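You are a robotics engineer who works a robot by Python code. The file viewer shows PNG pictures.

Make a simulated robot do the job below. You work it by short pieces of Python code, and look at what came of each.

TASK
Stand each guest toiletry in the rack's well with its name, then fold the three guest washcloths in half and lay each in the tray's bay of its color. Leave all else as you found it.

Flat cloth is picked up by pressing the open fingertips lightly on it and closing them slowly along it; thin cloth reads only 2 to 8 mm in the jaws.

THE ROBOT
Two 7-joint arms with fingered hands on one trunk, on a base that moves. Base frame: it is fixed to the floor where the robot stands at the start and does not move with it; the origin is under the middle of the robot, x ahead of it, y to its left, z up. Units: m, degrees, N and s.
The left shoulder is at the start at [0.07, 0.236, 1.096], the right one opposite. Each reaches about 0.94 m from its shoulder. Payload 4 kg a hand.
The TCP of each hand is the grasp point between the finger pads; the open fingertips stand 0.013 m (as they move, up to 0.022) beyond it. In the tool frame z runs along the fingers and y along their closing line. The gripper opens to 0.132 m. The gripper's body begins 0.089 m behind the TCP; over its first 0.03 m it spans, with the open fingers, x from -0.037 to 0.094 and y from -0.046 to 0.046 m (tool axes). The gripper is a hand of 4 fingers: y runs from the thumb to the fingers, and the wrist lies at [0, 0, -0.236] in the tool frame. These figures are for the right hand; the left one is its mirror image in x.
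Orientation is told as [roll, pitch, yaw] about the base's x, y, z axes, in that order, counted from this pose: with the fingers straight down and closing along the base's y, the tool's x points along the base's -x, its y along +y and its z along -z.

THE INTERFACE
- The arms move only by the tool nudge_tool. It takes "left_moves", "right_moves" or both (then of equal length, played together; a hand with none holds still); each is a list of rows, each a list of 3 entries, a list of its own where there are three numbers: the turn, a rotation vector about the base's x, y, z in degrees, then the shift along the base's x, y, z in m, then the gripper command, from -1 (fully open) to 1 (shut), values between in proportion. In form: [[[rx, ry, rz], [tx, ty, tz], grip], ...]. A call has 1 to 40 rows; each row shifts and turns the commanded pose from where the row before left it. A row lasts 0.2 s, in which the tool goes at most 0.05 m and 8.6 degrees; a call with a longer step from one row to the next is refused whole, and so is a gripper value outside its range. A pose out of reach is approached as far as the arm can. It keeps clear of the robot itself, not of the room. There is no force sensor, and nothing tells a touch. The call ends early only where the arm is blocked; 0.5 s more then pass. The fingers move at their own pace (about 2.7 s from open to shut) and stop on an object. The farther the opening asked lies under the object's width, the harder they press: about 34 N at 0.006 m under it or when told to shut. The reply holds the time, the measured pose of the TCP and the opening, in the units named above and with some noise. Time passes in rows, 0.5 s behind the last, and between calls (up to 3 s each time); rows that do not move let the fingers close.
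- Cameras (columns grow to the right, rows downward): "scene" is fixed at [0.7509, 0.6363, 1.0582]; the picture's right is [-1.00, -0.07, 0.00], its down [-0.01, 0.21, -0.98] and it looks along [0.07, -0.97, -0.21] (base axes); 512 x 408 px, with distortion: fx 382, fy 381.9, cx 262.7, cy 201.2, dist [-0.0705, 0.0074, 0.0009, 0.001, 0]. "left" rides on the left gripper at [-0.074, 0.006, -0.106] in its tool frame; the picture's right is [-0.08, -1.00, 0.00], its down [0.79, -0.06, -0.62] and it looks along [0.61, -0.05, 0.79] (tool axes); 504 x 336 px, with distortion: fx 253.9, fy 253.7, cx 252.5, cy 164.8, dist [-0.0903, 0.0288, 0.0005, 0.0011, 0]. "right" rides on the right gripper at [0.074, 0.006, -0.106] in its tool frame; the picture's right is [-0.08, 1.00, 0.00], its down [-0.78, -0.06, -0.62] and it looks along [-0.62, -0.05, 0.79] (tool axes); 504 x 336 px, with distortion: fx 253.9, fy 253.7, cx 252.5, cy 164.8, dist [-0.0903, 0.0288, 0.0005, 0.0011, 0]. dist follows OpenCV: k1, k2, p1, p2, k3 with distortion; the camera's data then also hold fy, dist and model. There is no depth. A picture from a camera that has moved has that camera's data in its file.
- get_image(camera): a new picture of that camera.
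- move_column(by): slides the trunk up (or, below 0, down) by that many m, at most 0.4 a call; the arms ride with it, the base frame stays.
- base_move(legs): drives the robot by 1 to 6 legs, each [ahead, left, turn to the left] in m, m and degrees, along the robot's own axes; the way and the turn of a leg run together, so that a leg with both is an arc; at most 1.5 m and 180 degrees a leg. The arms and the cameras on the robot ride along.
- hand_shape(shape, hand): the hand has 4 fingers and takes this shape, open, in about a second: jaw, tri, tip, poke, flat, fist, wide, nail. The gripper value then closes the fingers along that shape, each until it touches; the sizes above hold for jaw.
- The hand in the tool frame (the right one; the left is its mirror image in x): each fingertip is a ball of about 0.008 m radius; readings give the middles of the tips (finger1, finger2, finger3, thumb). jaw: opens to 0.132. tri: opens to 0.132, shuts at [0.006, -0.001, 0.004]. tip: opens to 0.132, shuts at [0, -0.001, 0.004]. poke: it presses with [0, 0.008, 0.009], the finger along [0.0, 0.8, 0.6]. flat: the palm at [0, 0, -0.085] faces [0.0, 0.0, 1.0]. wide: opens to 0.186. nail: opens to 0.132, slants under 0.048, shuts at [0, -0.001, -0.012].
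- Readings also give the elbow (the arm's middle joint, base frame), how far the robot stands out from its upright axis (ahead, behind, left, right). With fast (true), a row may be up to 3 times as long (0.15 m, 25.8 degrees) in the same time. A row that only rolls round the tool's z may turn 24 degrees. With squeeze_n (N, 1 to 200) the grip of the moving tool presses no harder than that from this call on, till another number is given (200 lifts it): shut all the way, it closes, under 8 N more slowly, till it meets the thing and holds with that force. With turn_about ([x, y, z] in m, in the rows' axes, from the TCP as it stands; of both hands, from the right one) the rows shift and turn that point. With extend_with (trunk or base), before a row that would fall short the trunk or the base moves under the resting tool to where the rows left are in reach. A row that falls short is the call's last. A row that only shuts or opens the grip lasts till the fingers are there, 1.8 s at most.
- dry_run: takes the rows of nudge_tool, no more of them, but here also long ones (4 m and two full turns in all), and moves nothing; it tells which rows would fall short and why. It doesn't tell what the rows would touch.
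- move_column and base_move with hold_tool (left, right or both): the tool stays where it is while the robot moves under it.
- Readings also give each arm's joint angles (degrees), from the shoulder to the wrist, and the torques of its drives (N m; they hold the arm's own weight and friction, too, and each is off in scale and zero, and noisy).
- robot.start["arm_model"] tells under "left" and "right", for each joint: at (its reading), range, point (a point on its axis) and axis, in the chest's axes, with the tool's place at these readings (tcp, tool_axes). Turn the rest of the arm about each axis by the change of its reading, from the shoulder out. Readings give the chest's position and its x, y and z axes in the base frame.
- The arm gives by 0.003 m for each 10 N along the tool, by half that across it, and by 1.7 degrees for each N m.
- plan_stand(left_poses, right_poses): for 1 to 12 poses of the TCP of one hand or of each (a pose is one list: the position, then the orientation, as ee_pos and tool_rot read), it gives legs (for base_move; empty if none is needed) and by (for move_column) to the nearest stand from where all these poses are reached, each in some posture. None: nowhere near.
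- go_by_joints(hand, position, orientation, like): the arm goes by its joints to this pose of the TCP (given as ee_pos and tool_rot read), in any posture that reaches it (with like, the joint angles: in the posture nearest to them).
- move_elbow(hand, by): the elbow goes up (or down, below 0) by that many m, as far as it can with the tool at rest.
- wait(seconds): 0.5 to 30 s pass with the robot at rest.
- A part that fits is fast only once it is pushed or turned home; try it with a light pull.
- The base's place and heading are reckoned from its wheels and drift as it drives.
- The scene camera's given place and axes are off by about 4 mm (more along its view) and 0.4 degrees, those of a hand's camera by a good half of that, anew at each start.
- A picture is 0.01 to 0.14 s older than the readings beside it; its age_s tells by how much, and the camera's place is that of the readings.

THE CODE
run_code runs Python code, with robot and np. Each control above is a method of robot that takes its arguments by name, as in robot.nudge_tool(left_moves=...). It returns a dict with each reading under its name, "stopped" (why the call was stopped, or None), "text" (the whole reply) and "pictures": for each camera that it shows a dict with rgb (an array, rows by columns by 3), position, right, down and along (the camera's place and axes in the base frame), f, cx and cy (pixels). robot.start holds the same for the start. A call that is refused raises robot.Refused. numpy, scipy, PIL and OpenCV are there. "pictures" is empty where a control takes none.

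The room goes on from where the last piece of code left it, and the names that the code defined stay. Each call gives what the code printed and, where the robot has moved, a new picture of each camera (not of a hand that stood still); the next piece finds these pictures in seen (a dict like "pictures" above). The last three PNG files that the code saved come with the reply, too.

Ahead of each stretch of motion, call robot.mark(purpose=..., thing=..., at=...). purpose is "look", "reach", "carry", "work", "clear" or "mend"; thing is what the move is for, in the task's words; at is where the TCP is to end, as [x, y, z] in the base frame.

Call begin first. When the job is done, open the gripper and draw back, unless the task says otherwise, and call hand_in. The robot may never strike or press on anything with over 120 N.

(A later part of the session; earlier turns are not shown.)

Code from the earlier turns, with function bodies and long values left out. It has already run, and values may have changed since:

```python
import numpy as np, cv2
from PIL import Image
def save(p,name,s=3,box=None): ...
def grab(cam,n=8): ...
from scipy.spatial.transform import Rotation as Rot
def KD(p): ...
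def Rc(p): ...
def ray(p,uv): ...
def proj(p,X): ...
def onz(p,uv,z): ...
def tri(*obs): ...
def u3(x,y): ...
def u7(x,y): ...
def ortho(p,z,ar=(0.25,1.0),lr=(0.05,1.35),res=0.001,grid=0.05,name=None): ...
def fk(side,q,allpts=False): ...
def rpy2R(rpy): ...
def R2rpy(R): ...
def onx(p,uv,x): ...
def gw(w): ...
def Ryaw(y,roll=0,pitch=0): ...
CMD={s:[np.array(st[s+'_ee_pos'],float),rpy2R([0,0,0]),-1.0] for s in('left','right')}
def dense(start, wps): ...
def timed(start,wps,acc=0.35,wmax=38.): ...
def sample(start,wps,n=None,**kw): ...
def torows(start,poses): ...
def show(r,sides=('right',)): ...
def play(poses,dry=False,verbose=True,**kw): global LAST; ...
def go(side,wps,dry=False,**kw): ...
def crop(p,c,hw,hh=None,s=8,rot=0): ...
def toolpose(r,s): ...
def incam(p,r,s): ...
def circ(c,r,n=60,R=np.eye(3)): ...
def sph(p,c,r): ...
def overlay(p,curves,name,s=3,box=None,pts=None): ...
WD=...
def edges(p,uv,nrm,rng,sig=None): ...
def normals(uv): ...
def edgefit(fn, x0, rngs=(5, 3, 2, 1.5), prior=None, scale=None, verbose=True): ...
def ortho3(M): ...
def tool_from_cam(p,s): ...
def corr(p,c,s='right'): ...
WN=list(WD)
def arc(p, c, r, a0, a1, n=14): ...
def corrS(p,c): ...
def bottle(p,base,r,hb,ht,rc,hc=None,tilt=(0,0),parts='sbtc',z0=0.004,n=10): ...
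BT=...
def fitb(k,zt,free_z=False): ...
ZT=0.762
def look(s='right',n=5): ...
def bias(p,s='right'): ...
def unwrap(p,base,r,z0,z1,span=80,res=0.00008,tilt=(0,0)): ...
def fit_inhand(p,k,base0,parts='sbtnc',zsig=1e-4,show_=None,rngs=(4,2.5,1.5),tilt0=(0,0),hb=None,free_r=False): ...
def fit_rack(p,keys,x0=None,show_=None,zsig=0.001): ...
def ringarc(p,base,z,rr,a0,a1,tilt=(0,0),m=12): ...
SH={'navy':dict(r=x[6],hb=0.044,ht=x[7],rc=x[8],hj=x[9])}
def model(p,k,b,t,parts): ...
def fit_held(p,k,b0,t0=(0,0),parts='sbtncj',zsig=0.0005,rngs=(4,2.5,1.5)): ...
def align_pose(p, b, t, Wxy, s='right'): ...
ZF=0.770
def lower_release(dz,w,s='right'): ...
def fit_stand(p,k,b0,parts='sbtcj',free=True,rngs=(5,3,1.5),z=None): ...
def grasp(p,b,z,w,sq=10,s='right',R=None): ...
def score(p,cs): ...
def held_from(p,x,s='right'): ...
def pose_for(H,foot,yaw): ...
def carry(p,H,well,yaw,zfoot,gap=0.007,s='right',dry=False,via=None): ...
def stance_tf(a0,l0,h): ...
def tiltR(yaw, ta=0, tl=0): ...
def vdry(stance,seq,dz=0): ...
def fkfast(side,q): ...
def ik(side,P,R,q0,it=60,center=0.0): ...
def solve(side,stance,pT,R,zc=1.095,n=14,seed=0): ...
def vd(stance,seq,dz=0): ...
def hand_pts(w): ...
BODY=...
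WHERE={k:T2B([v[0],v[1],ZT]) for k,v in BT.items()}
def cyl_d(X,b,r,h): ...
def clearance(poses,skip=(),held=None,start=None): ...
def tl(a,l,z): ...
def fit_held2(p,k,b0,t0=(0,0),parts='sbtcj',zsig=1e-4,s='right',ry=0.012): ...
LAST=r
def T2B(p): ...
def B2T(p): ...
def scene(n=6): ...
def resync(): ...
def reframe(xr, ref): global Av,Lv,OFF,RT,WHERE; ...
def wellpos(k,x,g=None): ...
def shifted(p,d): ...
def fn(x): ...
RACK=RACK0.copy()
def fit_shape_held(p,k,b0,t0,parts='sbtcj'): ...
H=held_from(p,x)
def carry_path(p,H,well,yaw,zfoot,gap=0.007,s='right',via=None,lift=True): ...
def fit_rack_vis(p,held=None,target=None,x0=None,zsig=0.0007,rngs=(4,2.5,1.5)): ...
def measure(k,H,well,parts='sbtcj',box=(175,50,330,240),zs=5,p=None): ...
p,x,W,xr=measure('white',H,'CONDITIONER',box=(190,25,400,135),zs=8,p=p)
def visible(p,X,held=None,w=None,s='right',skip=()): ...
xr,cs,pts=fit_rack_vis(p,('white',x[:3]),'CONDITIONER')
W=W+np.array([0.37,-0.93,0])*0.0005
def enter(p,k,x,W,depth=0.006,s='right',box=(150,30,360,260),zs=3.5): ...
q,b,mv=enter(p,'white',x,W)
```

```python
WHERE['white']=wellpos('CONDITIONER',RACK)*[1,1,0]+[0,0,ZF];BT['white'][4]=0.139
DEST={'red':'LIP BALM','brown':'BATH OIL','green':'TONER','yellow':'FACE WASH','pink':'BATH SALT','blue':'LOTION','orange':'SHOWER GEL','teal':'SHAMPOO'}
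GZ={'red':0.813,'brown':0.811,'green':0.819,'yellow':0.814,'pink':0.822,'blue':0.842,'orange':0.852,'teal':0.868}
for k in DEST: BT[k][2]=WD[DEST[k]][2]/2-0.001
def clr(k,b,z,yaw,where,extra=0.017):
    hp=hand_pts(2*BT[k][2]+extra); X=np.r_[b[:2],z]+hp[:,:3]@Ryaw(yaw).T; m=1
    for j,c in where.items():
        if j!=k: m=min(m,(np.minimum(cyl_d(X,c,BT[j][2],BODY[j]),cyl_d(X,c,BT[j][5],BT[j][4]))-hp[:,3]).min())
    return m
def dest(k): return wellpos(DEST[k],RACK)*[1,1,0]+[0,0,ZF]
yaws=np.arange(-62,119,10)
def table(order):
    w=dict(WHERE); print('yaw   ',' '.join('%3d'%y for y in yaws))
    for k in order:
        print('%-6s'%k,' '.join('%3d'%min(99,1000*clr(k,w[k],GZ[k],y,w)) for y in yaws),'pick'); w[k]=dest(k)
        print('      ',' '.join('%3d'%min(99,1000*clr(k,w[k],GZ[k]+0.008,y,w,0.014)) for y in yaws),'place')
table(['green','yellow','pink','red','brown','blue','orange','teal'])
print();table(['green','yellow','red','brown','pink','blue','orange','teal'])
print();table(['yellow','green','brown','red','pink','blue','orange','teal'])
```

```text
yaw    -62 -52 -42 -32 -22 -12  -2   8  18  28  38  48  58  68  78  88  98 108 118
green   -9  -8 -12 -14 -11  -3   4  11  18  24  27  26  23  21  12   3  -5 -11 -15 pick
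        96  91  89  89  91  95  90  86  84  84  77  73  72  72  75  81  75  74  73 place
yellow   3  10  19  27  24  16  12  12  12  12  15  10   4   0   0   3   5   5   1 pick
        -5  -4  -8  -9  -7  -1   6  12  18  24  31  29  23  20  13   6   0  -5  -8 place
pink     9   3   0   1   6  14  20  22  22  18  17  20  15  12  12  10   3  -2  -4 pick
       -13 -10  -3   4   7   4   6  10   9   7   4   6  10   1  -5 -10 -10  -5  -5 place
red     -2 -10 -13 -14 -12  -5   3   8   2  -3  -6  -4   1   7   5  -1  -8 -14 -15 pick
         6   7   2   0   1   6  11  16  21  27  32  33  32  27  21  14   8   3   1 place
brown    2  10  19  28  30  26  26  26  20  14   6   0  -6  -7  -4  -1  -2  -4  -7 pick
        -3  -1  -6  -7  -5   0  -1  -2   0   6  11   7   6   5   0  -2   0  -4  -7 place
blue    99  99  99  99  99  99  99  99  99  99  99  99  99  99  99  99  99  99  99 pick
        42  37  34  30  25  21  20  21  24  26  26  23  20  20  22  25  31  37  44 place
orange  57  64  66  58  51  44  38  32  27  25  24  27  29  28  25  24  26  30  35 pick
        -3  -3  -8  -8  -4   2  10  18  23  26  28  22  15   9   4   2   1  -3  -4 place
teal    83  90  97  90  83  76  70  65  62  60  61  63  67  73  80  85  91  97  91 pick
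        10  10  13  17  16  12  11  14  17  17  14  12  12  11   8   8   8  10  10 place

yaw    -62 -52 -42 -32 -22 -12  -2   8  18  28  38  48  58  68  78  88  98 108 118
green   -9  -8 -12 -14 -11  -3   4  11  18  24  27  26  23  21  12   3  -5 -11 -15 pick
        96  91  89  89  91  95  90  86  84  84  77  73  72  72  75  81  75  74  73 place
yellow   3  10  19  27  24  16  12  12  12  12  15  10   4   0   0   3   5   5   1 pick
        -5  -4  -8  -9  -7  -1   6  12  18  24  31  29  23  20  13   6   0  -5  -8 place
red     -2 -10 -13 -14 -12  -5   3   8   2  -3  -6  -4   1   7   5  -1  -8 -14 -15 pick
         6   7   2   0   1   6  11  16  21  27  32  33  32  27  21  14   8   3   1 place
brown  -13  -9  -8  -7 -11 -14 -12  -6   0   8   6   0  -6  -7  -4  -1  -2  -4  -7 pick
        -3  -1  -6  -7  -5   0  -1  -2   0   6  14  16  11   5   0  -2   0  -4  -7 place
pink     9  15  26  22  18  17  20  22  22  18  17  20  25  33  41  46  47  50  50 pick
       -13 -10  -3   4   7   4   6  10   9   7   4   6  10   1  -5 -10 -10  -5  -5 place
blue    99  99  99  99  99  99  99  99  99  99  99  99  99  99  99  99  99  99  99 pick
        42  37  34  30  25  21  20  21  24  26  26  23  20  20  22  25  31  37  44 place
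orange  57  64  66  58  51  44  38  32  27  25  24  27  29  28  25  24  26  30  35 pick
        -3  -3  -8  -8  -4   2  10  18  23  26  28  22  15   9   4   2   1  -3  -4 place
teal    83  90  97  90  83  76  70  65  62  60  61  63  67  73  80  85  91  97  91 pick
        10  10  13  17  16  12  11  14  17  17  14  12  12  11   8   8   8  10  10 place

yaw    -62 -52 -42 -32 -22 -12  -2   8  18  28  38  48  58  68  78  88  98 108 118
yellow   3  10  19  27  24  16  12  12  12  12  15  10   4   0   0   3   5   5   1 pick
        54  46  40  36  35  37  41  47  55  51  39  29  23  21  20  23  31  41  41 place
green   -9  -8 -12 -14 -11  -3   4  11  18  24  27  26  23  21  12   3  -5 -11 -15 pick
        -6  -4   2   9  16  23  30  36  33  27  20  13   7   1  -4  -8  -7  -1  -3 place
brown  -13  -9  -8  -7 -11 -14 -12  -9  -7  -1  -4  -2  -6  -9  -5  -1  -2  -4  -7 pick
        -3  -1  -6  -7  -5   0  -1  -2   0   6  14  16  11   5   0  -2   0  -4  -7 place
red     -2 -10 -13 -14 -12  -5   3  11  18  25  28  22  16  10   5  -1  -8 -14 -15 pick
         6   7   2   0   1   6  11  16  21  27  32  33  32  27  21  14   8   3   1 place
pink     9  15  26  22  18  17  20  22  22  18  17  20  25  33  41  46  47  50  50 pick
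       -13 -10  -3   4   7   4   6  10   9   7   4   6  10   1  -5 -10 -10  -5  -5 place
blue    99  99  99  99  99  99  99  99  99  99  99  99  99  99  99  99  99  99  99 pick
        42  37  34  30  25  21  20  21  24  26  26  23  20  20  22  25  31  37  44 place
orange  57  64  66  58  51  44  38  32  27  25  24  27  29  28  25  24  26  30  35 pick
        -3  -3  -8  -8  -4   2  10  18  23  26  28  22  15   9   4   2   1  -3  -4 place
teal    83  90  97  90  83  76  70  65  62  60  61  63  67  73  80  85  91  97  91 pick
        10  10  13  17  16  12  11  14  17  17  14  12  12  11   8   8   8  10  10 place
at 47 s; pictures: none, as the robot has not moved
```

```python
table(['green','yellow','pink','brown','red'])
def approach_path(k,yaw,ztravel,zfree,hover=0.022,via=None,s='right',extra=0.018):
    b=WHERE[k]; p0=CMD[s][0]; zh=ZT+BT[k][4]+hover+0.003; ztravel=max(ztravel,zh+0.012,zfree+0.01)
    wp=[dict(p=[p0[0],p0[1],zfree],v=0.13,b=0.0),dict(p=[p0[0],p0[1],ztravel],v=0.15,b=0.02)]
    for v_ in via or []: wp.append(dict(p=np.r_[T2B([v_[0],v_[1],0])[:2],ztravel],b=0.05,g=gw(2*BT[k][2]+extra)))
    wp+=[dict(p=[b[0],b[1],ztravel],R=Ryaw(yaw),g=gw(2*BT[k][2]+extra),b=0.02),dict(p=[b[0],b[1],zh],v=0.1)]
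    return sample(CMD[s],wp)
def check(ps,**kw):
    c=clearance(ps,**kw); t=robot.dry_run(right_moves=torows(CMD['right'],ps))['text'].split('\n')[0]; print(len(ps),'rows',c,t)
    return 'every row' in t and all(v[0]>0.003 for v in c.values())
def approach(k,name,yaw,ztravel,zfree,parts='sbtcj',box=(180,20,330,190),**kw):
    ps=approach_path(k,yaw,ztravel,zfree,**kw)
    if not check(ps): return None,None
    robot.mark(purpose='reach',thing=name,at=[WHERE[k][0],WHERE[k][1],GZ[k]])
    play({'right':ps}); p=look(n=8)
    b,pts=fit_stand(p,k,WHERE[k],parts);print('found',B2T(b),'was',B2T(WHERE[k]),{a:round(float(v),4) for a,v in SH[k].items()},'bias',bias(p))
    overlay(p,model(p,k,b,(0,0),'sbtcj'),'a.png',6,box,pts=pts)
    return p,b
SH['green']=dict(r=0.016,hb=0.058,ht=0.0914,rc=0.0118,hj=0.0725)
p,b=approach('green','toner',28,0.935,0.915)
```

```text
yaw    -62 -52 -42 -32 -22 -12  -2   8  18  28  38  48  58  68  78  88  98 108 118
green   -9  -8 -12 -14 -11  -3   4  11  18  24  27  26  23  21  12   3  -5 -11 -15 pick
        96  91  89  89  91  95  90  86  84  84  77  73  72  72  75  81  75  74  73 place
yellow   3  10  19  27  24  16  12  12  12  12  15  10   4   0   0   3   5   5   1 pick
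        -5  -4  -8  -9  -7  -1   6  12  18  24  31  29  23  20  13   6   0  -5  -8 place
pink     9   3   0   1   6  14  20  22  22  18  17  20  15  12  12  10   3  -2  -4 pick
       -13 -10  -3   4   7   4   6  10   9   7   4   6  10   1  -5 -10 -10  -5  -5 place
brown    2  10  19  15   9   3  -4  -9  -7  -1  -4  -2  -6  -9  -5  -1  -2  -4  -7 pick
        -3  -1  -6  -7  -5   0  -1  -2   0   6  11   7   6   5   0  -2   0  -4  -7 place
red     -2 -10 -13 -14 -12  -5   3  11  18  25  28  22  16  10   5  -1  -8 -14 -15 pick
         6   7   2   0   1   6  11  16  21  27  32  33  32  27  21  14   8   3   1 place
10 rows {'white': (0.0076, 1), 'green': (0.0193, 10)} every row is in reach
t 49.1 stopped None
right pos [ 0.8062 -0.5804  0.8775] T [0.888  0.4403 0.8775] rot [-0.1, 0.2, 27.7] w 0.0514 err [ 0.0008  0.0011 -0.0009] 
  q [-36.7, 130.6, -6.4, 65.7, -54.1, 48.1, -24.3] tau [15.03, 14.82, 2.46, -6.1, 0.14, -0.09, 0.02] elbow [0.5655, -0.3887, 1.2562] 
  tips [[0.0234, 0.0331, 0.005], [0.0004, 0.0324, 0.0048], [-0.023, 0.0334, 0.0043], [-0.0001, -0.035, 0.0029]]
med|res| 0.16 per curve mean [0.1, -0.1, -0.2, -0.1, 0.1, -0.2, 0.1]
found [0.8883 0.4398 0.762 ] was [0.8887 0.439  0.762 ] {'r': 0.0169, 'hb': 0.058, 'ht': 0.0916, 'rc': 0.0121, 'hj': 0.0741} bias (array([0.0004, 0.0004, 0.    ]), array([-0.024 ,  0.221 , -0.1916]))
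at 49 s; pictures: scene, right, a.png
```

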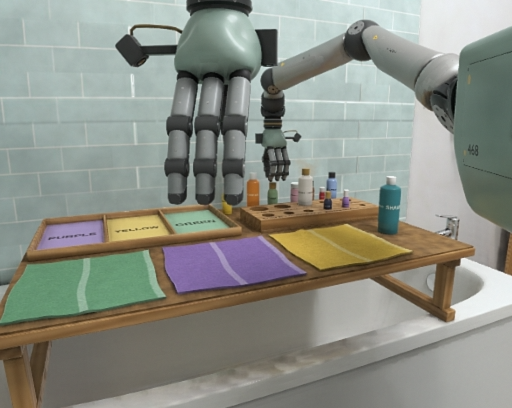

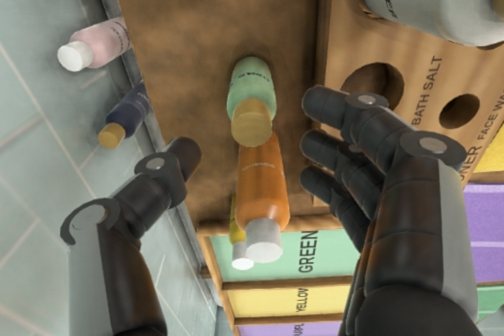

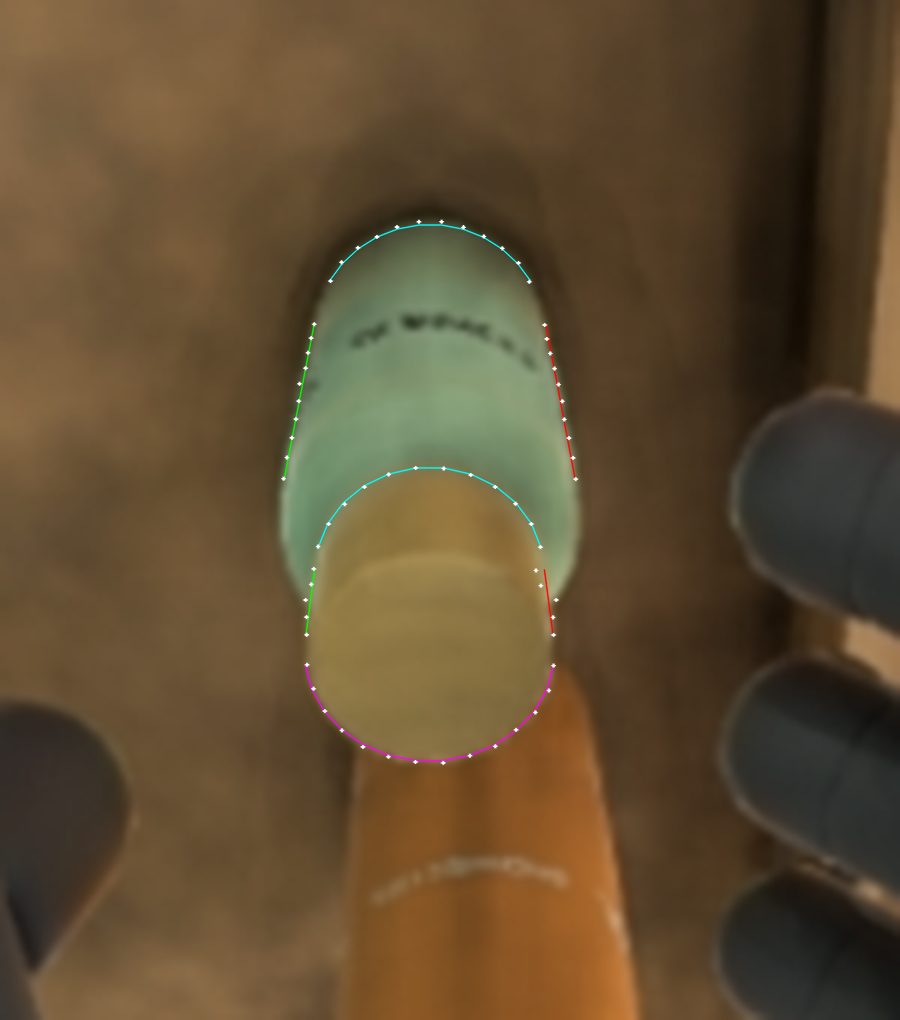

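```python
def pick(k,p,b,w,sq,parts='sbtcj'):
    WHERE[k]=b.copy(); r=grasp(p,b,GZ[k],w,sq)
    q=look(n=8); x,pts=fit_held2(q,k,b,parts=parts,zsig=0.001); H=held_from(q,x)
    zt=0.5*(tool_from_cam(q,'right')[0][2]+LAST['right_ee_pos'][2]+0.0005)
    print('held',H,'TCP height over table',round(zt-ZT,4),'lean',np.degrees(x[3:]).round(1))
    H[0][2]=0.5*(H[0][2]+zt-ZT)
    overlay(q,model(q,k,x[:3],x[3:],'sbtcj'),'c.png',4,(150,30,360,250),pts=pts)
    return q,H
def bring(k,q,H,yaw,zfoot,**kw):
    ps,at=carry_path(q,H,DEST[k],yaw,zfoot,**kw)
    if not check(ps,held=(k,H)): return False
    robot.mark(purpose='carry',thing=DEST[k].lower(),at=at); play({'right':ps}); del WHERE[k]; return True
q,H=pick('green',p,b,0.027,12)
if bring('green',q,H,28,0.825,via=[(0.80,0.46)]):
    p,x,W,xr=measure('green',H,'TONER')
```

```text
t 52.6 stopped None
right pos [ 0.8045 -0.5817  0.8163] T [0.8884 0.4382 0.8163] rot [-0.1, 0.2, 27.6] w 0.0255 err [-0.0009 -0.0004 -0.0027] 
  q [-42.4, 126.8, -3.1, 66.8, -49.3, 42.9, -21.2] tau [14.51, 14.6, 2.55, -5.65, -0.05, 0.17, -0.01] elbow [0.5697, -0.4037, 1.224] 
  tips [[0.0241, 0.0165, 0.0039], [0.0, 0.0255, 0.0058], [-0.0228, 0.0172, 0.0041], [-0.0002, -0.0213, 0.0032]]
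med|res| 0.24 per curve mean [0.2, -0.0, 0.0, -0.1, 0.5, -0.3, -0.2]
held (array([-0.0007,  0.0007,  0.0553]), array([-0.019 ,  0.0485, -0.9986])) TCP height over table 0.0557 lean [-2.9 -0.1]
10 rows {'white': (0.0239, 4), 'orange': (0.0207, 1)} every row is in reach
t 55.1 stopped None
right pos [ 0.8094 -0.3875  0.8591] T [0.7192 0.5337 0.8591] rot [2.7, -0.9, 27.6] w 0.0265 err [ 0.0005  0.0012 -0.0008] 
  q [-25.9, 128.5, 5.9, 99.7, -57.5, 31.8, 1.4] tau [14.26, 13.14, 5.32, -4.59, 0.17, 0.1, 0.02] elbow [0.5302, -0.391, 1.2791] 
  tips [[0.023, 0.0186, 0.0053], [0.0001, 0.0243, 0.0064], [-0.0232, 0.0195, 0.0052], [0.0005, -0.0216, 0.0029]]
med|res| 0.34 per curve mean [-0.5, 0.1, -0.0, -0.2, -0.4, 0.3, -0.2]
med|res| 0.3 per curve mean [-0.1, -1.0, -0.1, -0.4, -1.2, -1.1]
[('SHAMPOO', 61), ('BATH SALT', 14), ('BATH SALT', 7), ('TONER', 18), ('FACE WASH', 17), ('FACE WASH', 10)]
rack d mm [ 1.7 -1.3 -0.4  0.7]
foot-well mm [0.9 0.2 6.1] lean [1.  0.3] bias (array([ 0.001 , -0.0009, -0.0014]), array([-0.0511,  0.2184, -0.3033]))
at 55 s; pictures: scene, right, c.png, a.png, b.png
```

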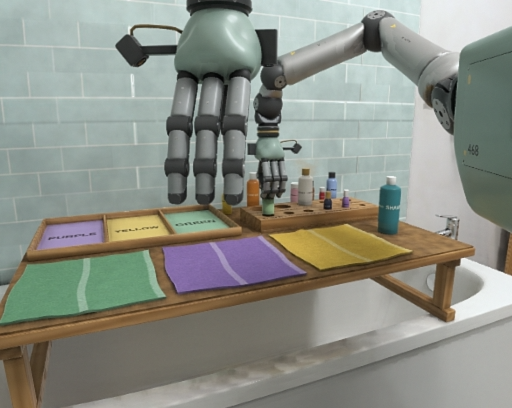

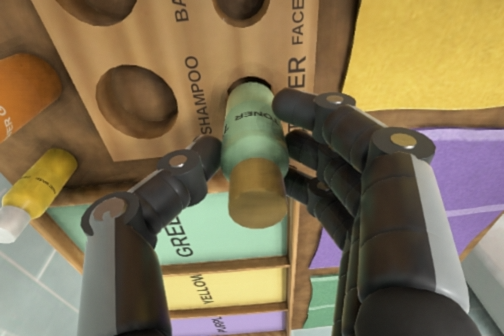

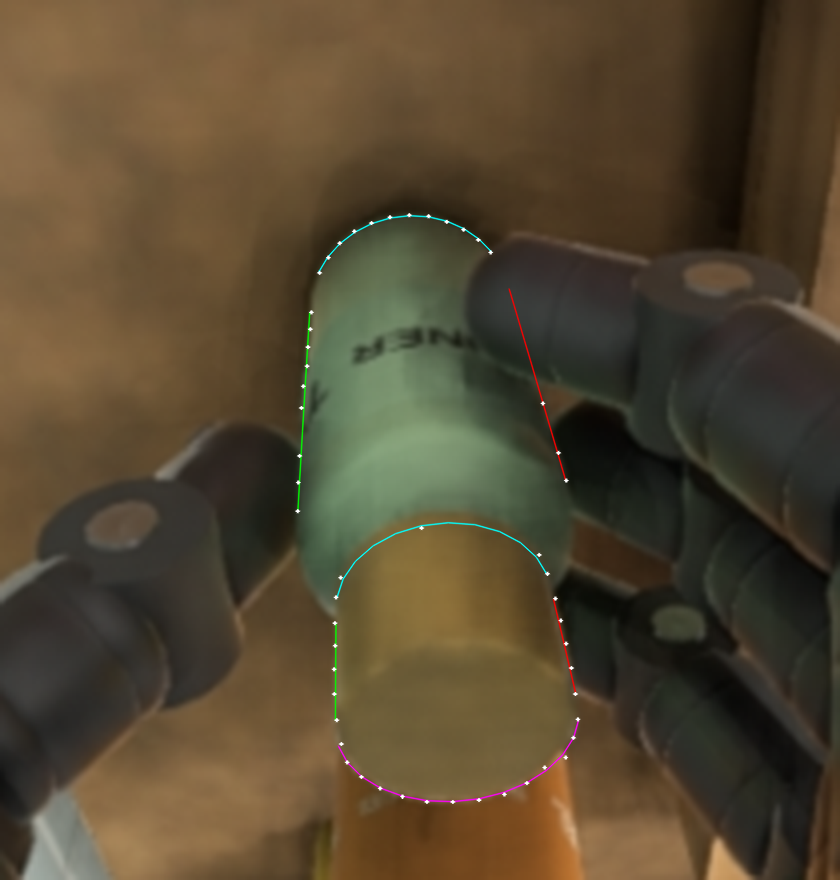

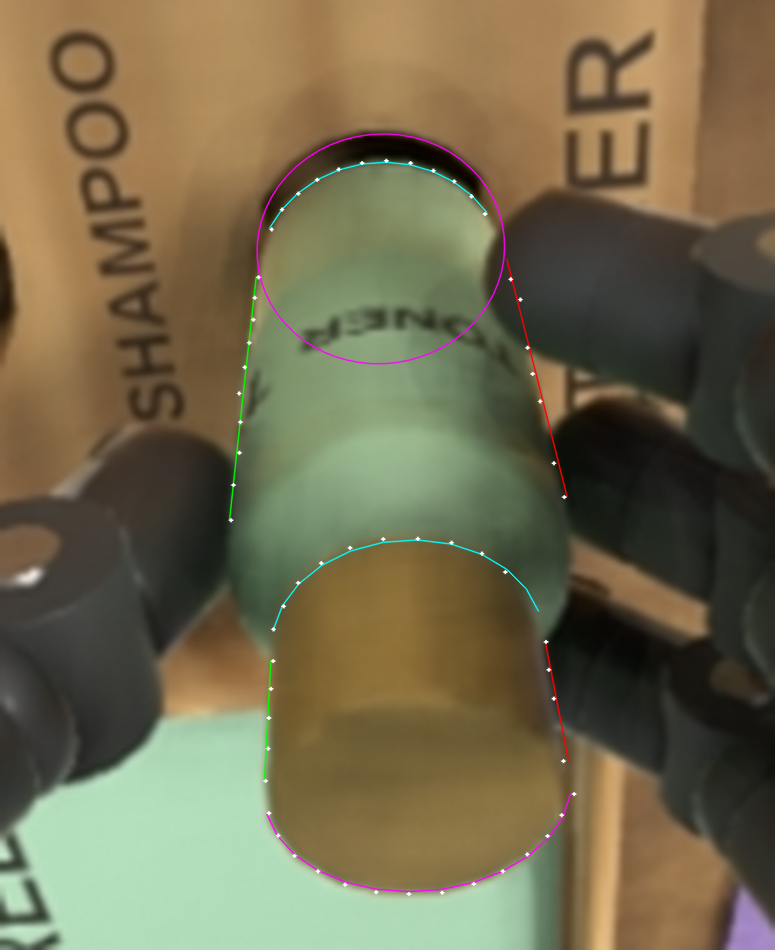

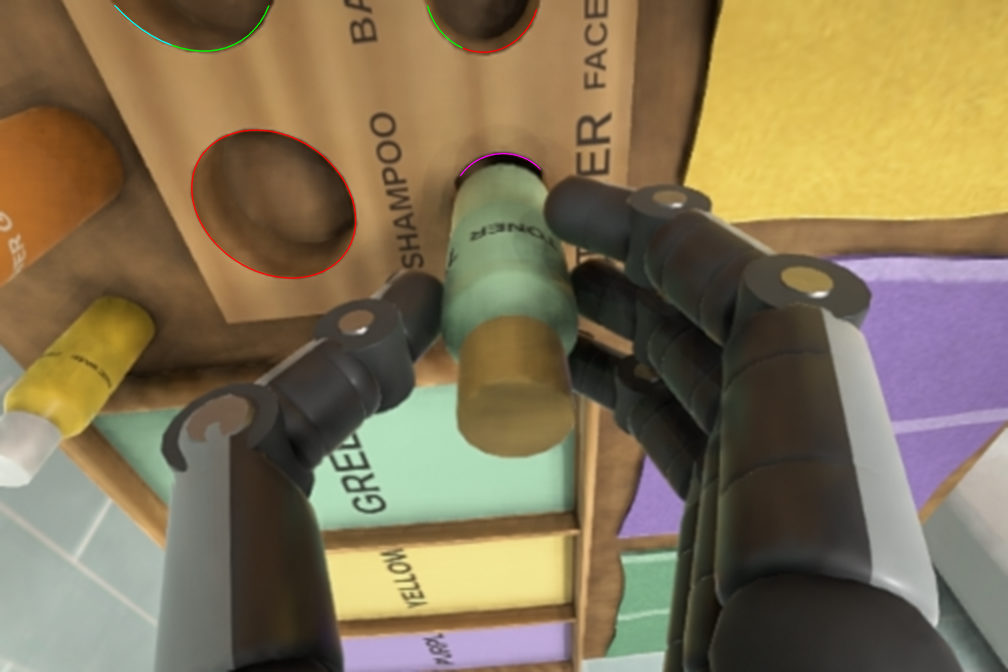

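```python
fit_rack_vis.__defaults__=(None,None,None,0.002,(4,2.5,1.5))
p,x,W,xr=measure('green',H,'TONER',p=p)
def put(k,p,x,W,thr=2.0):
    q,b,mv=enter(p,k,x,W)
    if abs(mv[1])<thr:
        r=lower_release(0.0273-0.006-0.0008,2*BT[k][2]+0.014);show(r);WHERE[k]=dest(k);return True
    return False
ok=put('green',p,x,W);print(ok)
```

```text
med|res| 0.34 per curve mean [-0.5, 0.1, -0.0, -0.2, -0.4, 0.3, -0.2]
med|res| 0.41 per curve mean [-0.3, -0.2, -0.1, -1.0, -0.5, -0.5]
[('SHAMPOO', 61), ('BATH SALT', 14), ('BATH SALT', 7), ('TONER', 18), ('FACE WASH', 17), ('FACE WASH', 10)]
rack d mm [ 1.5 -0.7 -1.1 -2. ]
foot-well mm [0.2 0.1 6.8] lean [1.  0.3] bias (array([ 0.001 , -0.0009, -0.0014]), array([-0.0511,  0.2184, -0.3033]))
med|res| 0.31 per curve mean [0.1, -0.1, -0.1, -0.4, 0.6, -0.1]
cap moved px [-1.4 -0.2] foot-well mm [-0.2 -0.9 -5.4] lean [ 1.1 -1.3] tau [13.65, 13.3, 5.43, -3.92, 0.2, -0.04, 0.1] bias (array([ 0.0007, -0.0022, -0.0009]), array([ 0.3214,  0.2183, -0.2059]))
t 58.7 stopped None
right pos [ 0.8077 -0.3887  0.8258] T [0.7195 0.5316 0.8258] rot [1.8, -0.9, 27.6] w 0.046 err [-0.0007 -0.0008 -0.0009] 
  q [-29.7, 126.9, 6.2, 100.6, -54.6, 27.6, 2.8] tau [14.06, 13.43, 5.33, -4.01, 0.11, 0.05, 0.05] elbow [0.5359, -0.3995, 1.2619] 
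  tips [[0.0228, 0.0298, 0.0045], [0.0001, 0.0299, 0.0052], [-0.0231, 0.0301, 0.0051], [0.0, -0.0324, 0.004]]
True
at 59 s; pictures: scene, right, b.png, a.png
```

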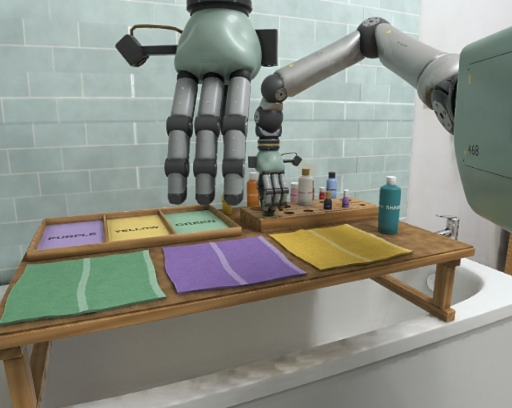

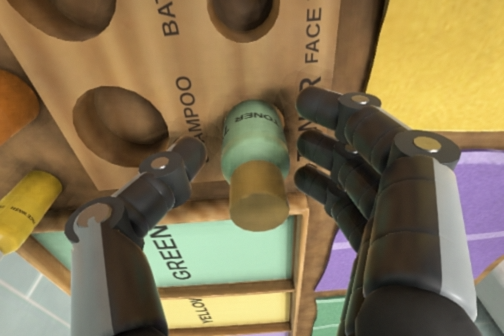

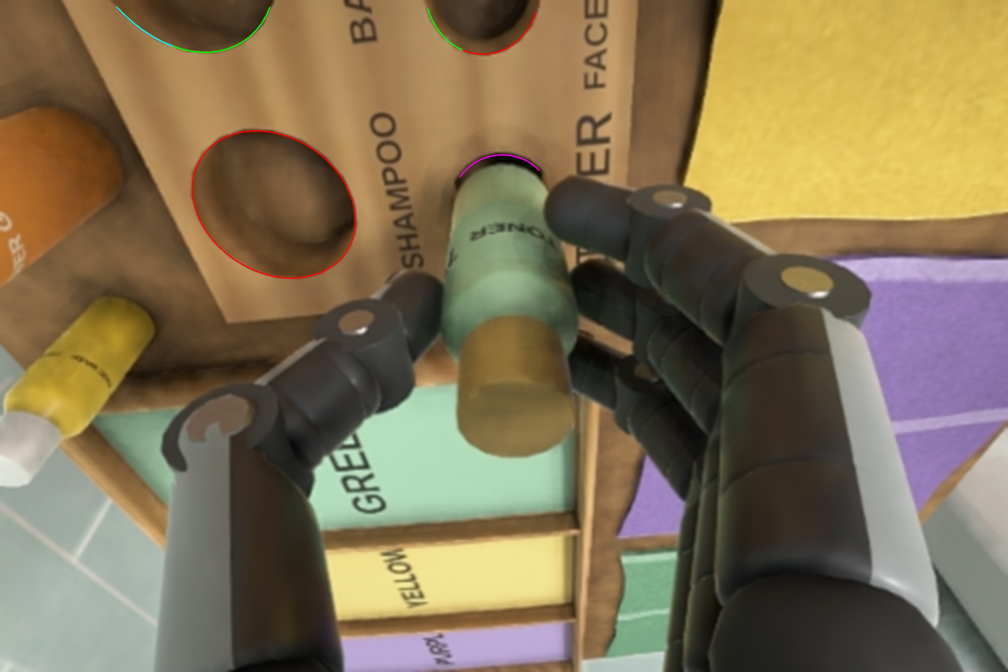

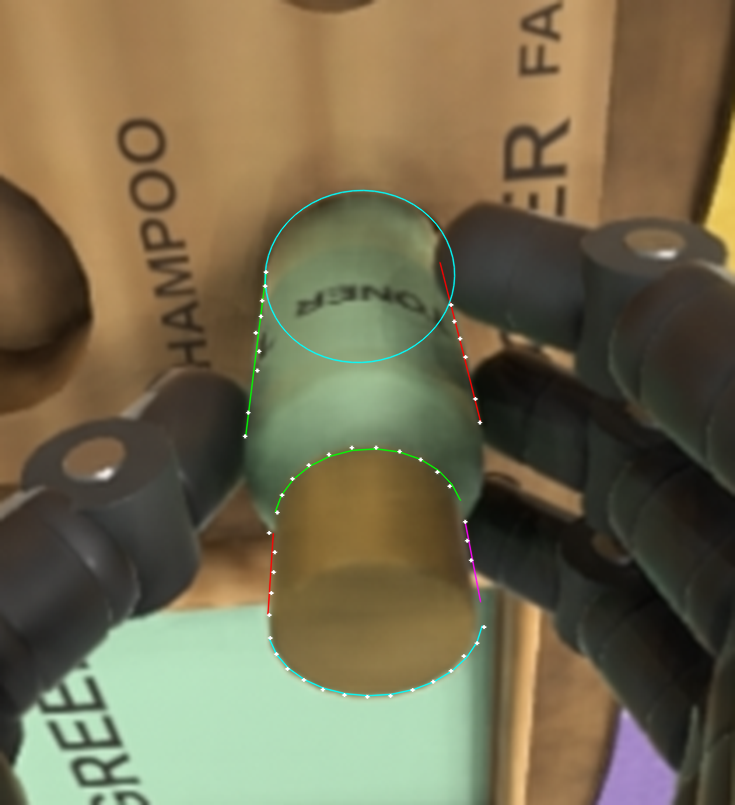

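```python
SH['yellow']=dict(r=0.0148,hb=0.054,ht=0.0896,rc=0.0108,hj=0.070)
b,pts=fit_stand(p,'yellow',WHERE['yellow'],'sbcj',rngs=(8,5,3,1.5));print(B2T(b),B2T(WHERE['yellow']),SH['yellow'])
overlay(p,model(p,'yellow',b,(0,0),'sbtcj'),'b.png',8,(0,135,110,255),pts=pts)
WHERE['yellow']=b
ps=approach_path('yellow',36,0.915,0.878)
ps2=ps+sample(ps[-1],[dict(p=[b[0],b[1],0.812])]);check(ps2)
```

```text
med|res| 0.12 per curve mean [0.1, -0.0, -0.0, -0.0, None, -0.0]
[0.9097 0.5883 0.762 ] [0.9125 0.5867 0.762 ] {'r': np.float64(0.015061231231576502), 'hb': 0.054, 'ht': np.float64(0.0896000758879706), 'rc': np.float64(0.010736771049358), 'hj': np.float64(0.06942681118918578)}
16 rows {'orange': (0.0115, 16), 'yellow': (0.0075, 16), 'green': (0.0032, 1)} every row is in reach
at 59 s; pictures: scene, b.png
```

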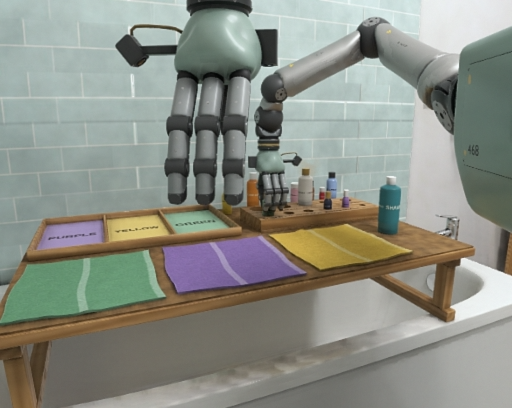

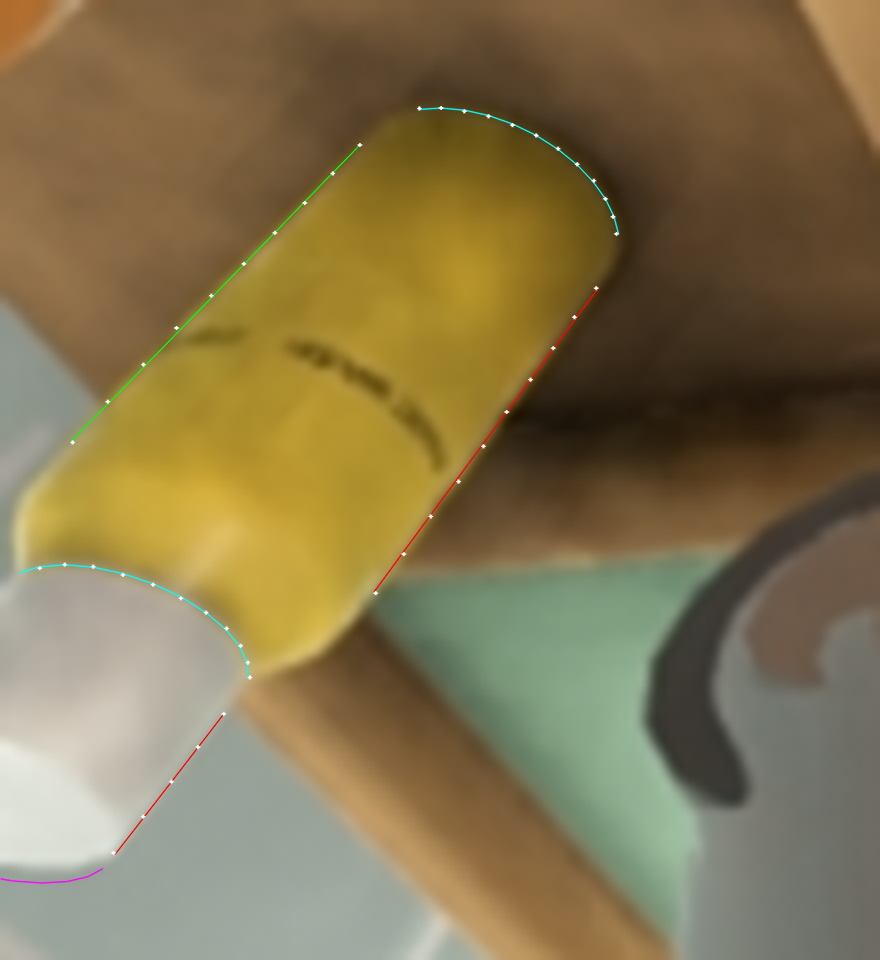

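```python
GZ['yellow']=0.819;SH['yellow']['ht']=0.0885
p,b=approach('yellow','face wash',36,0.915,0.878)
```

```text
12 rows {'orange': (0.0242, 12), 'yellow': (0.0194, 12), 'green': (0.0032, 1)} every row is in reach
t 61.6 stopped None
right pos [ 0.9464 -0.5309  0.8744] T [0.9101 0.5873 0.8744] rot [0.2, 0.2, 35.6] w 0.0465 err [-0.0006 -0.0009 -0.0022] 
  q [-62.9, 145.8, -2.9, 40.4, -35.1, 68.6, -11.9] tau [21.53, 7.39, -0.24, -7.65, 0.01, -0.07, 0.02] elbow [0.6757, -0.3229, 1.1966] 
  tips [[0.0229, 0.0311, 0.0055], [0.0001, 0.0299, 0.0052], [-0.0232, 0.0323, 0.005], [0.0002, -0.0329, 0.0036]]
med|res| 0.15 per curve mean [0.1, -0.3, 0.2, 0.1, 0.2, -0.1, -0.0]
found [0.9119 0.5889 0.762 ] was [0.9097 0.5883 0.762 ] {'r': 0.0152, 'hb': 0.054, 'ht': 0.0883, 'rc': 0.0107, 'hj': 0.0695} bias (array([ 0.0012, -0.0027, -0.0013]), array([ 0.1428,  0.2297, -0.3171]))
at 62 s; pictures: scene, right, a.png
```

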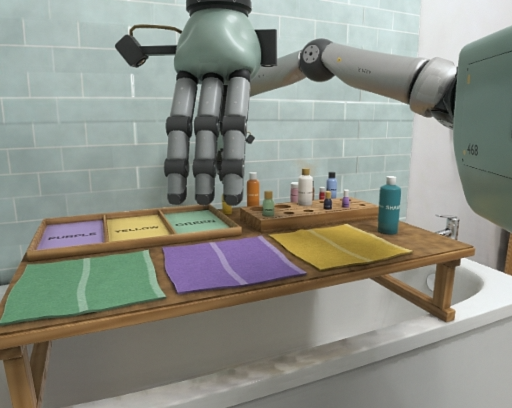

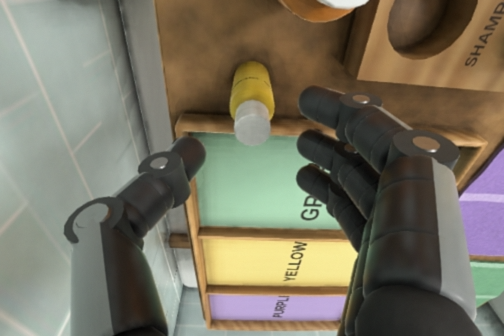

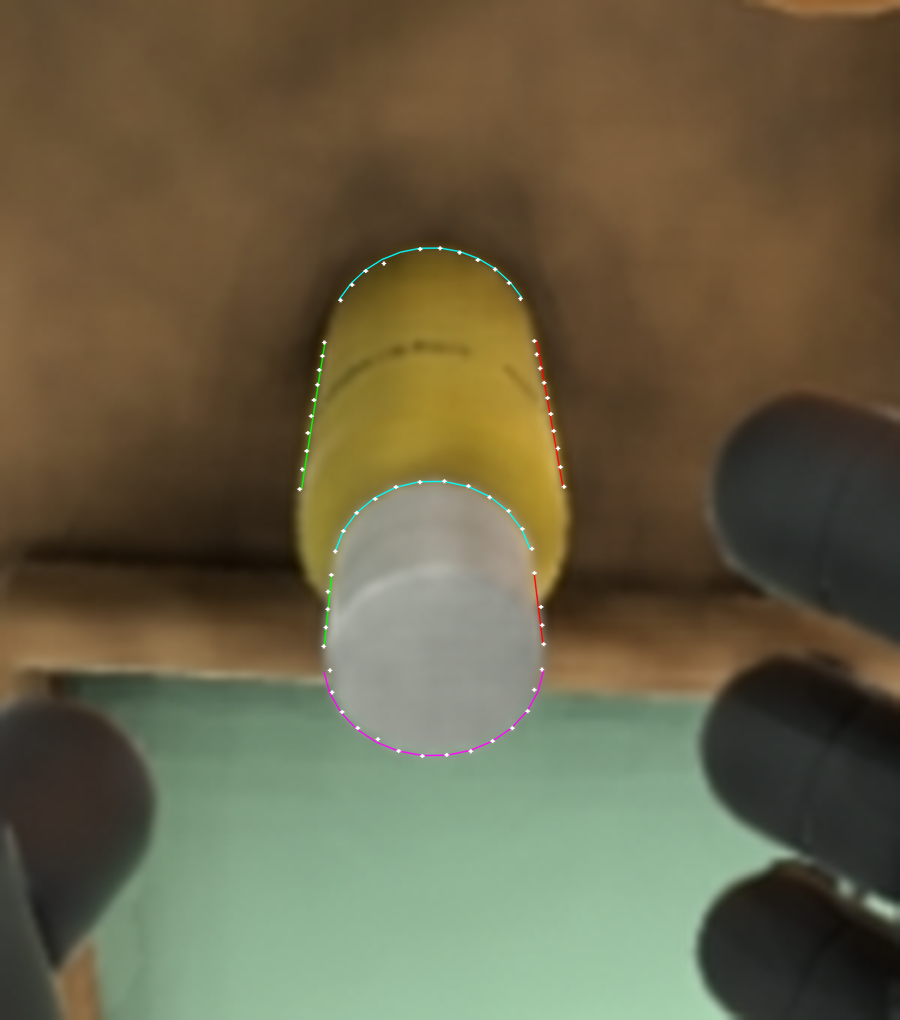

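```python
RY=p
d=bias(p)[0]
if check(sample(CMD['right'],[dict(p=np.r_[b[:2],GZ['yellow']]-d)])):
    q,H=pick('yellow',p,b,0.0245,12)
    if bring('yellow',q,H,36,0.875,via=[(0.82,0.56)]):
        p,x,W,xr=measure('yellow',H,'FACE WASH')
```

```text
4 rows {'orange': (0.0194, 4), 'yellow': (0.0074, 4)} every row is in reach
t 64.7 stopped None
right pos [ 0.9488 -0.5307  0.8199] T [0.9111 0.5895 0.8199] rot [0.1, 0.0, 35.6] w 0.0236 err [ 0.0013 -0.0017 -0.0004] 
  q [-66.1, 144.6, -4.8, 44.0, -20.8, 63.9, 0.1] tau [21.2, 7.63, -0.6, -7.88, 0.08, 0.15, 0.06] elbow [0.6761, -0.3283, 1.1785] 
  tips [[0.0223, 0.0163, 0.0038], [0.0002, 0.0229, 0.0056], [-0.0233, 0.0168, 0.0042], [0.0002, -0.0202, 0.0034]]
med|res| 0.18 per curve mean [-0.3, -0.0, 0.0, 0.1, 0.4, -0.0, 0.2]
held (array([-0.0004, -0.    ,  0.0585]), array([-0.0025,  0.0435, -0.9991])) TCP height over table 0.0581 lean [-1.9 -1.1]
16 rows {'orange': (0.0226, 1), 'green': (0.0247, 10)} right hand would fall short: row 4 (row 4: joint 2 at its end (1 is at the shoulder); short by 0.014 m and 0.0 degrees; another posture of the arm reaches the last pose; with extend_with the robot looks for a place from which the rows are in reach)
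at 65 s; pictures: scene, right, c.png
```

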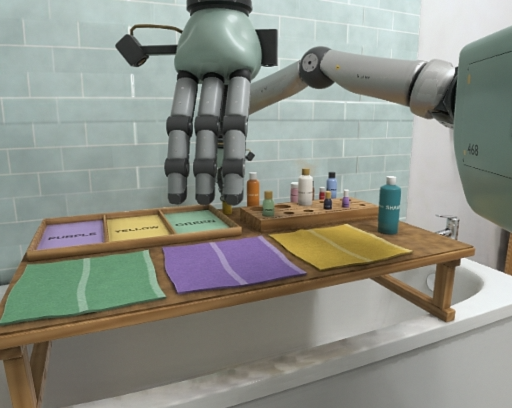

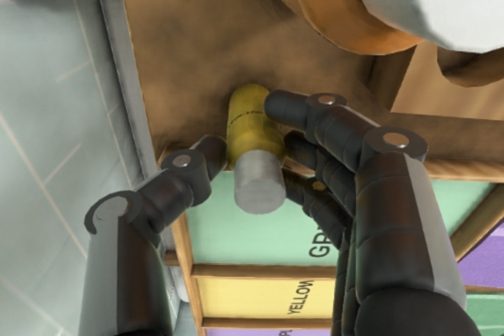

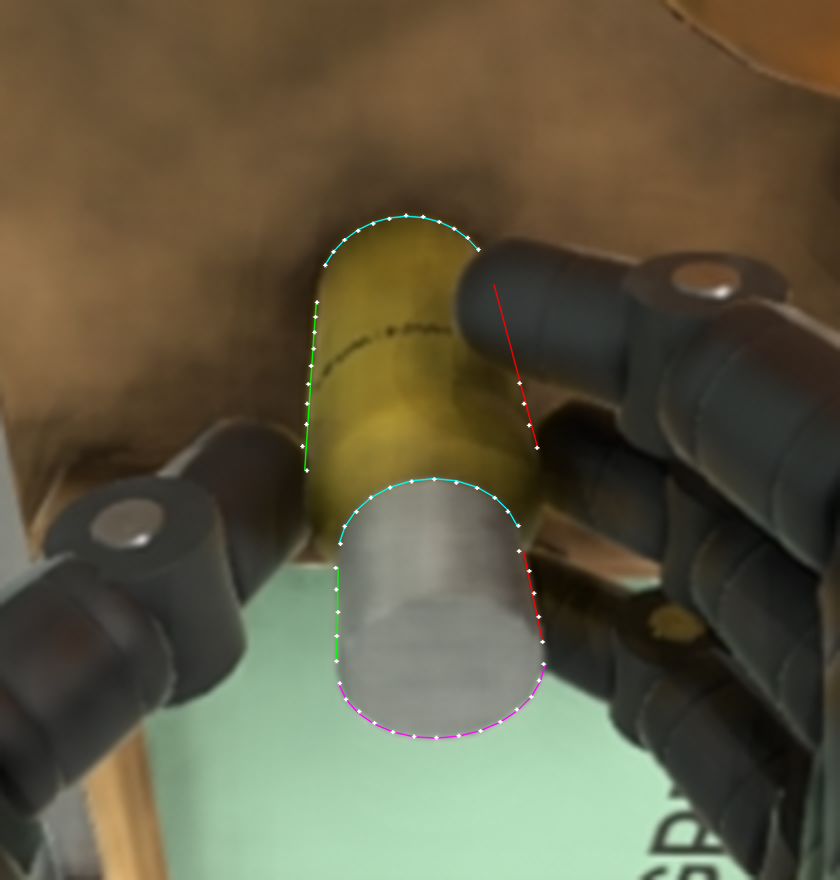

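```python
Wt=wellpos('FACE WASH',RACK);Pt,Rt=pose_for(H,Wt+[0,0,0.007],34);p0=CMD['right'][0]
ps=sample(CMD['right'],[dict(p=p0+[0,0,0.06],v=0.13,b=0.025),dict(p=tl(0.82,0.545,0.915),b=0.05),dict(p=np.r_[Pt[:2],0.905]+T2B([0.02,0,0])-T2B([0,0,0]),R=Rt,b=0.03),dict(p=Pt+[0,0,0.012],v=0.1,b=0.006),dict(p=Pt,v=0.08)])
if check(ps,held=('yellow',H)):
    robot.mark(purpose='carry',thing='face wash',at=list(Pt-[0,0,0.034]));play({'right':ps});del WHERE['yellow']
    p,x,W,xr=measure('yellow',H,'FACE WASH')
    Image.fromarray(unwrap(p,x[:3],0.0148,0.022,0.045,res=0.00004,tilt=x[3:])).save('c.png')
```

```text
12 rows {'orange': (0.0211, 4)} every row is in reach
t 67.6 stopped None
right pos [ 0.7535 -0.4187  0.8626] T [0.7205 0.4697 0.8626] rot [2.4, -0.2, 33.9] w 0.0245 err [ 0.0004 -0.0014  0.    ] 
  q [-13.3, 127.4, -7.9, 105.5, -56.9, 30.9, -8.7] tau [11.55, 15.6, 5.4, -4.09, 0.01, 0.09, 0.04] elbow [0.483, -0.4, 1.291] 
  tips [[0.0228, 0.0191, 0.005], [-0.0001, 0.0219, 0.0055], [-0.0233, 0.0202, 0.0051], [0.0004, -0.0231, 0.0041]]
med|res| 0.17 per curve mean [-0.6, -0.0, 0.0, 0.2, 0.0, 0.0, 0.2]
med|res| 0.28 per curve mean [-0.4, -0.1, -0.3, -0.8, -1.0]
[('SHAMPOO', 26), ('BATH SALT', 61), ('FACE WASH', 12), ('BATH OIL', 19), ('BATH OIL', 9)]
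rack d mm [ 0.2 -1.8  0.7 -2.2]
foot-well mm [ 0.4 -1.9  7.1] lean [1.3 1.2] bias (array([-0.0002, -0.0024,  0.001 ]), array([0.1251, 0.0597, 0.0175]))
at 68 s; pictures: scene, right, a.png, b.png, c.png
```

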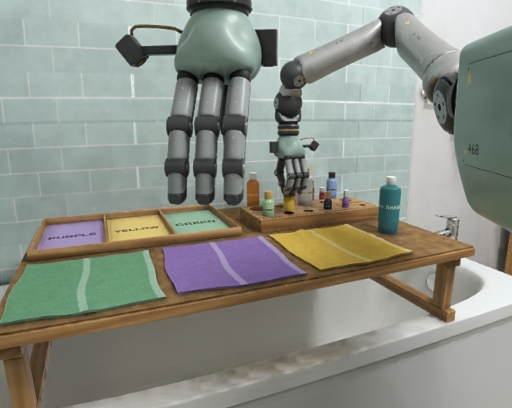

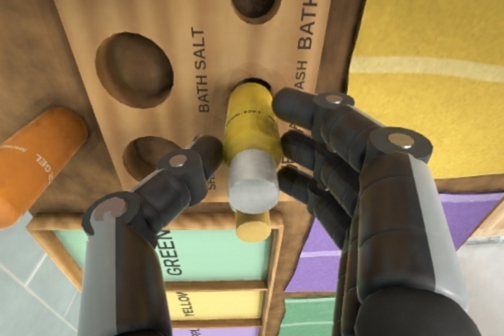

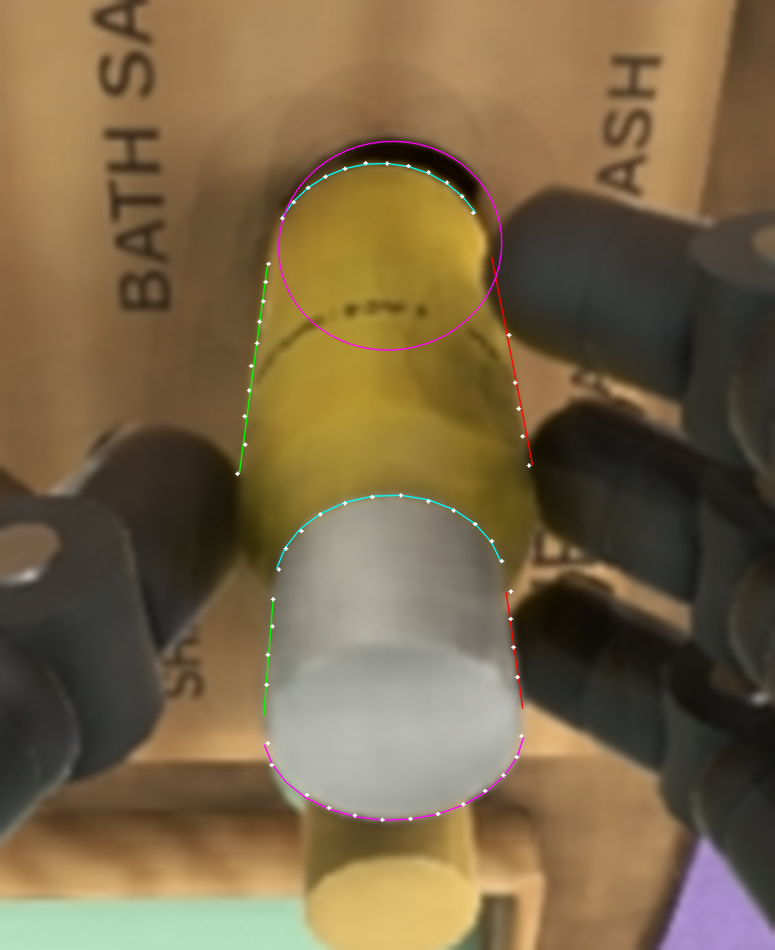

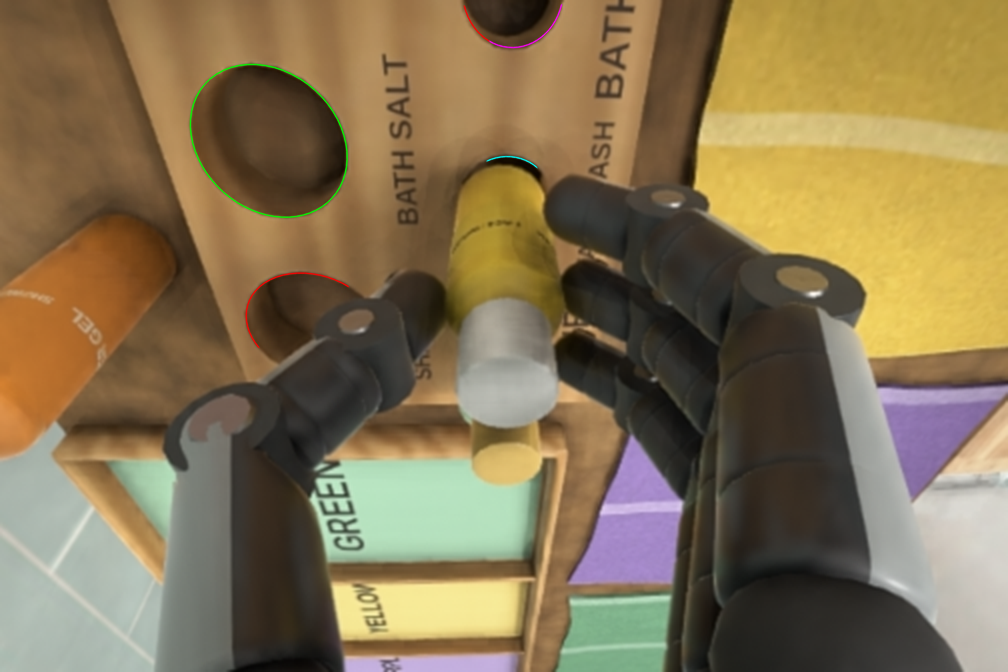

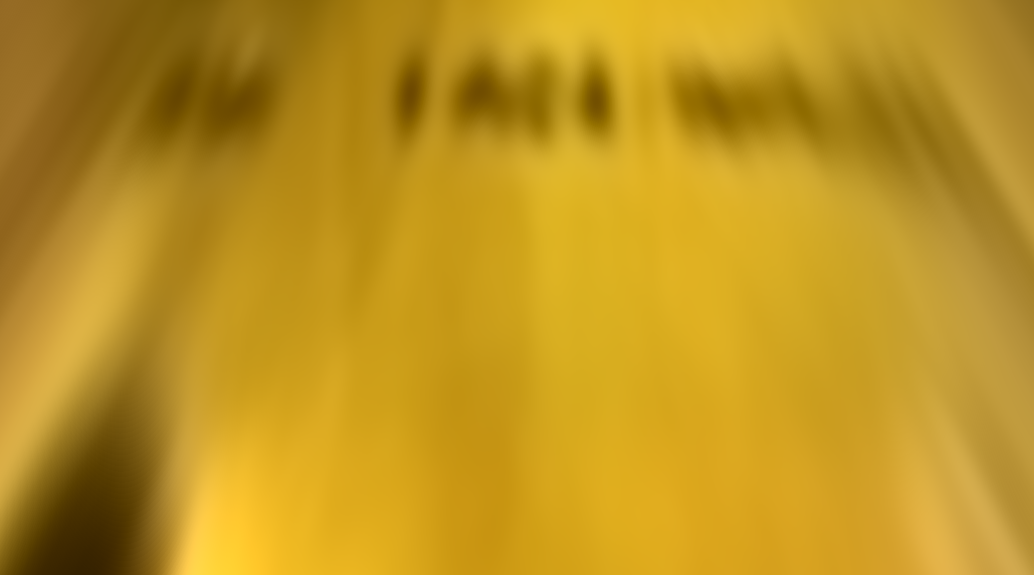

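```python
q=dict(p);q['rgb']=(255*(p['rgbf']/255)**0.7).astype(np.uint8)
overlay(q,[circ(W,WD['FACE WASH'][2]/2),circ(wellpos('BATH OIL',xr),WD['BATH OIL'][2]/2)],'a.png',11,(215,0,300,125));
```

```text
at 68 s; pictures: a.png
```

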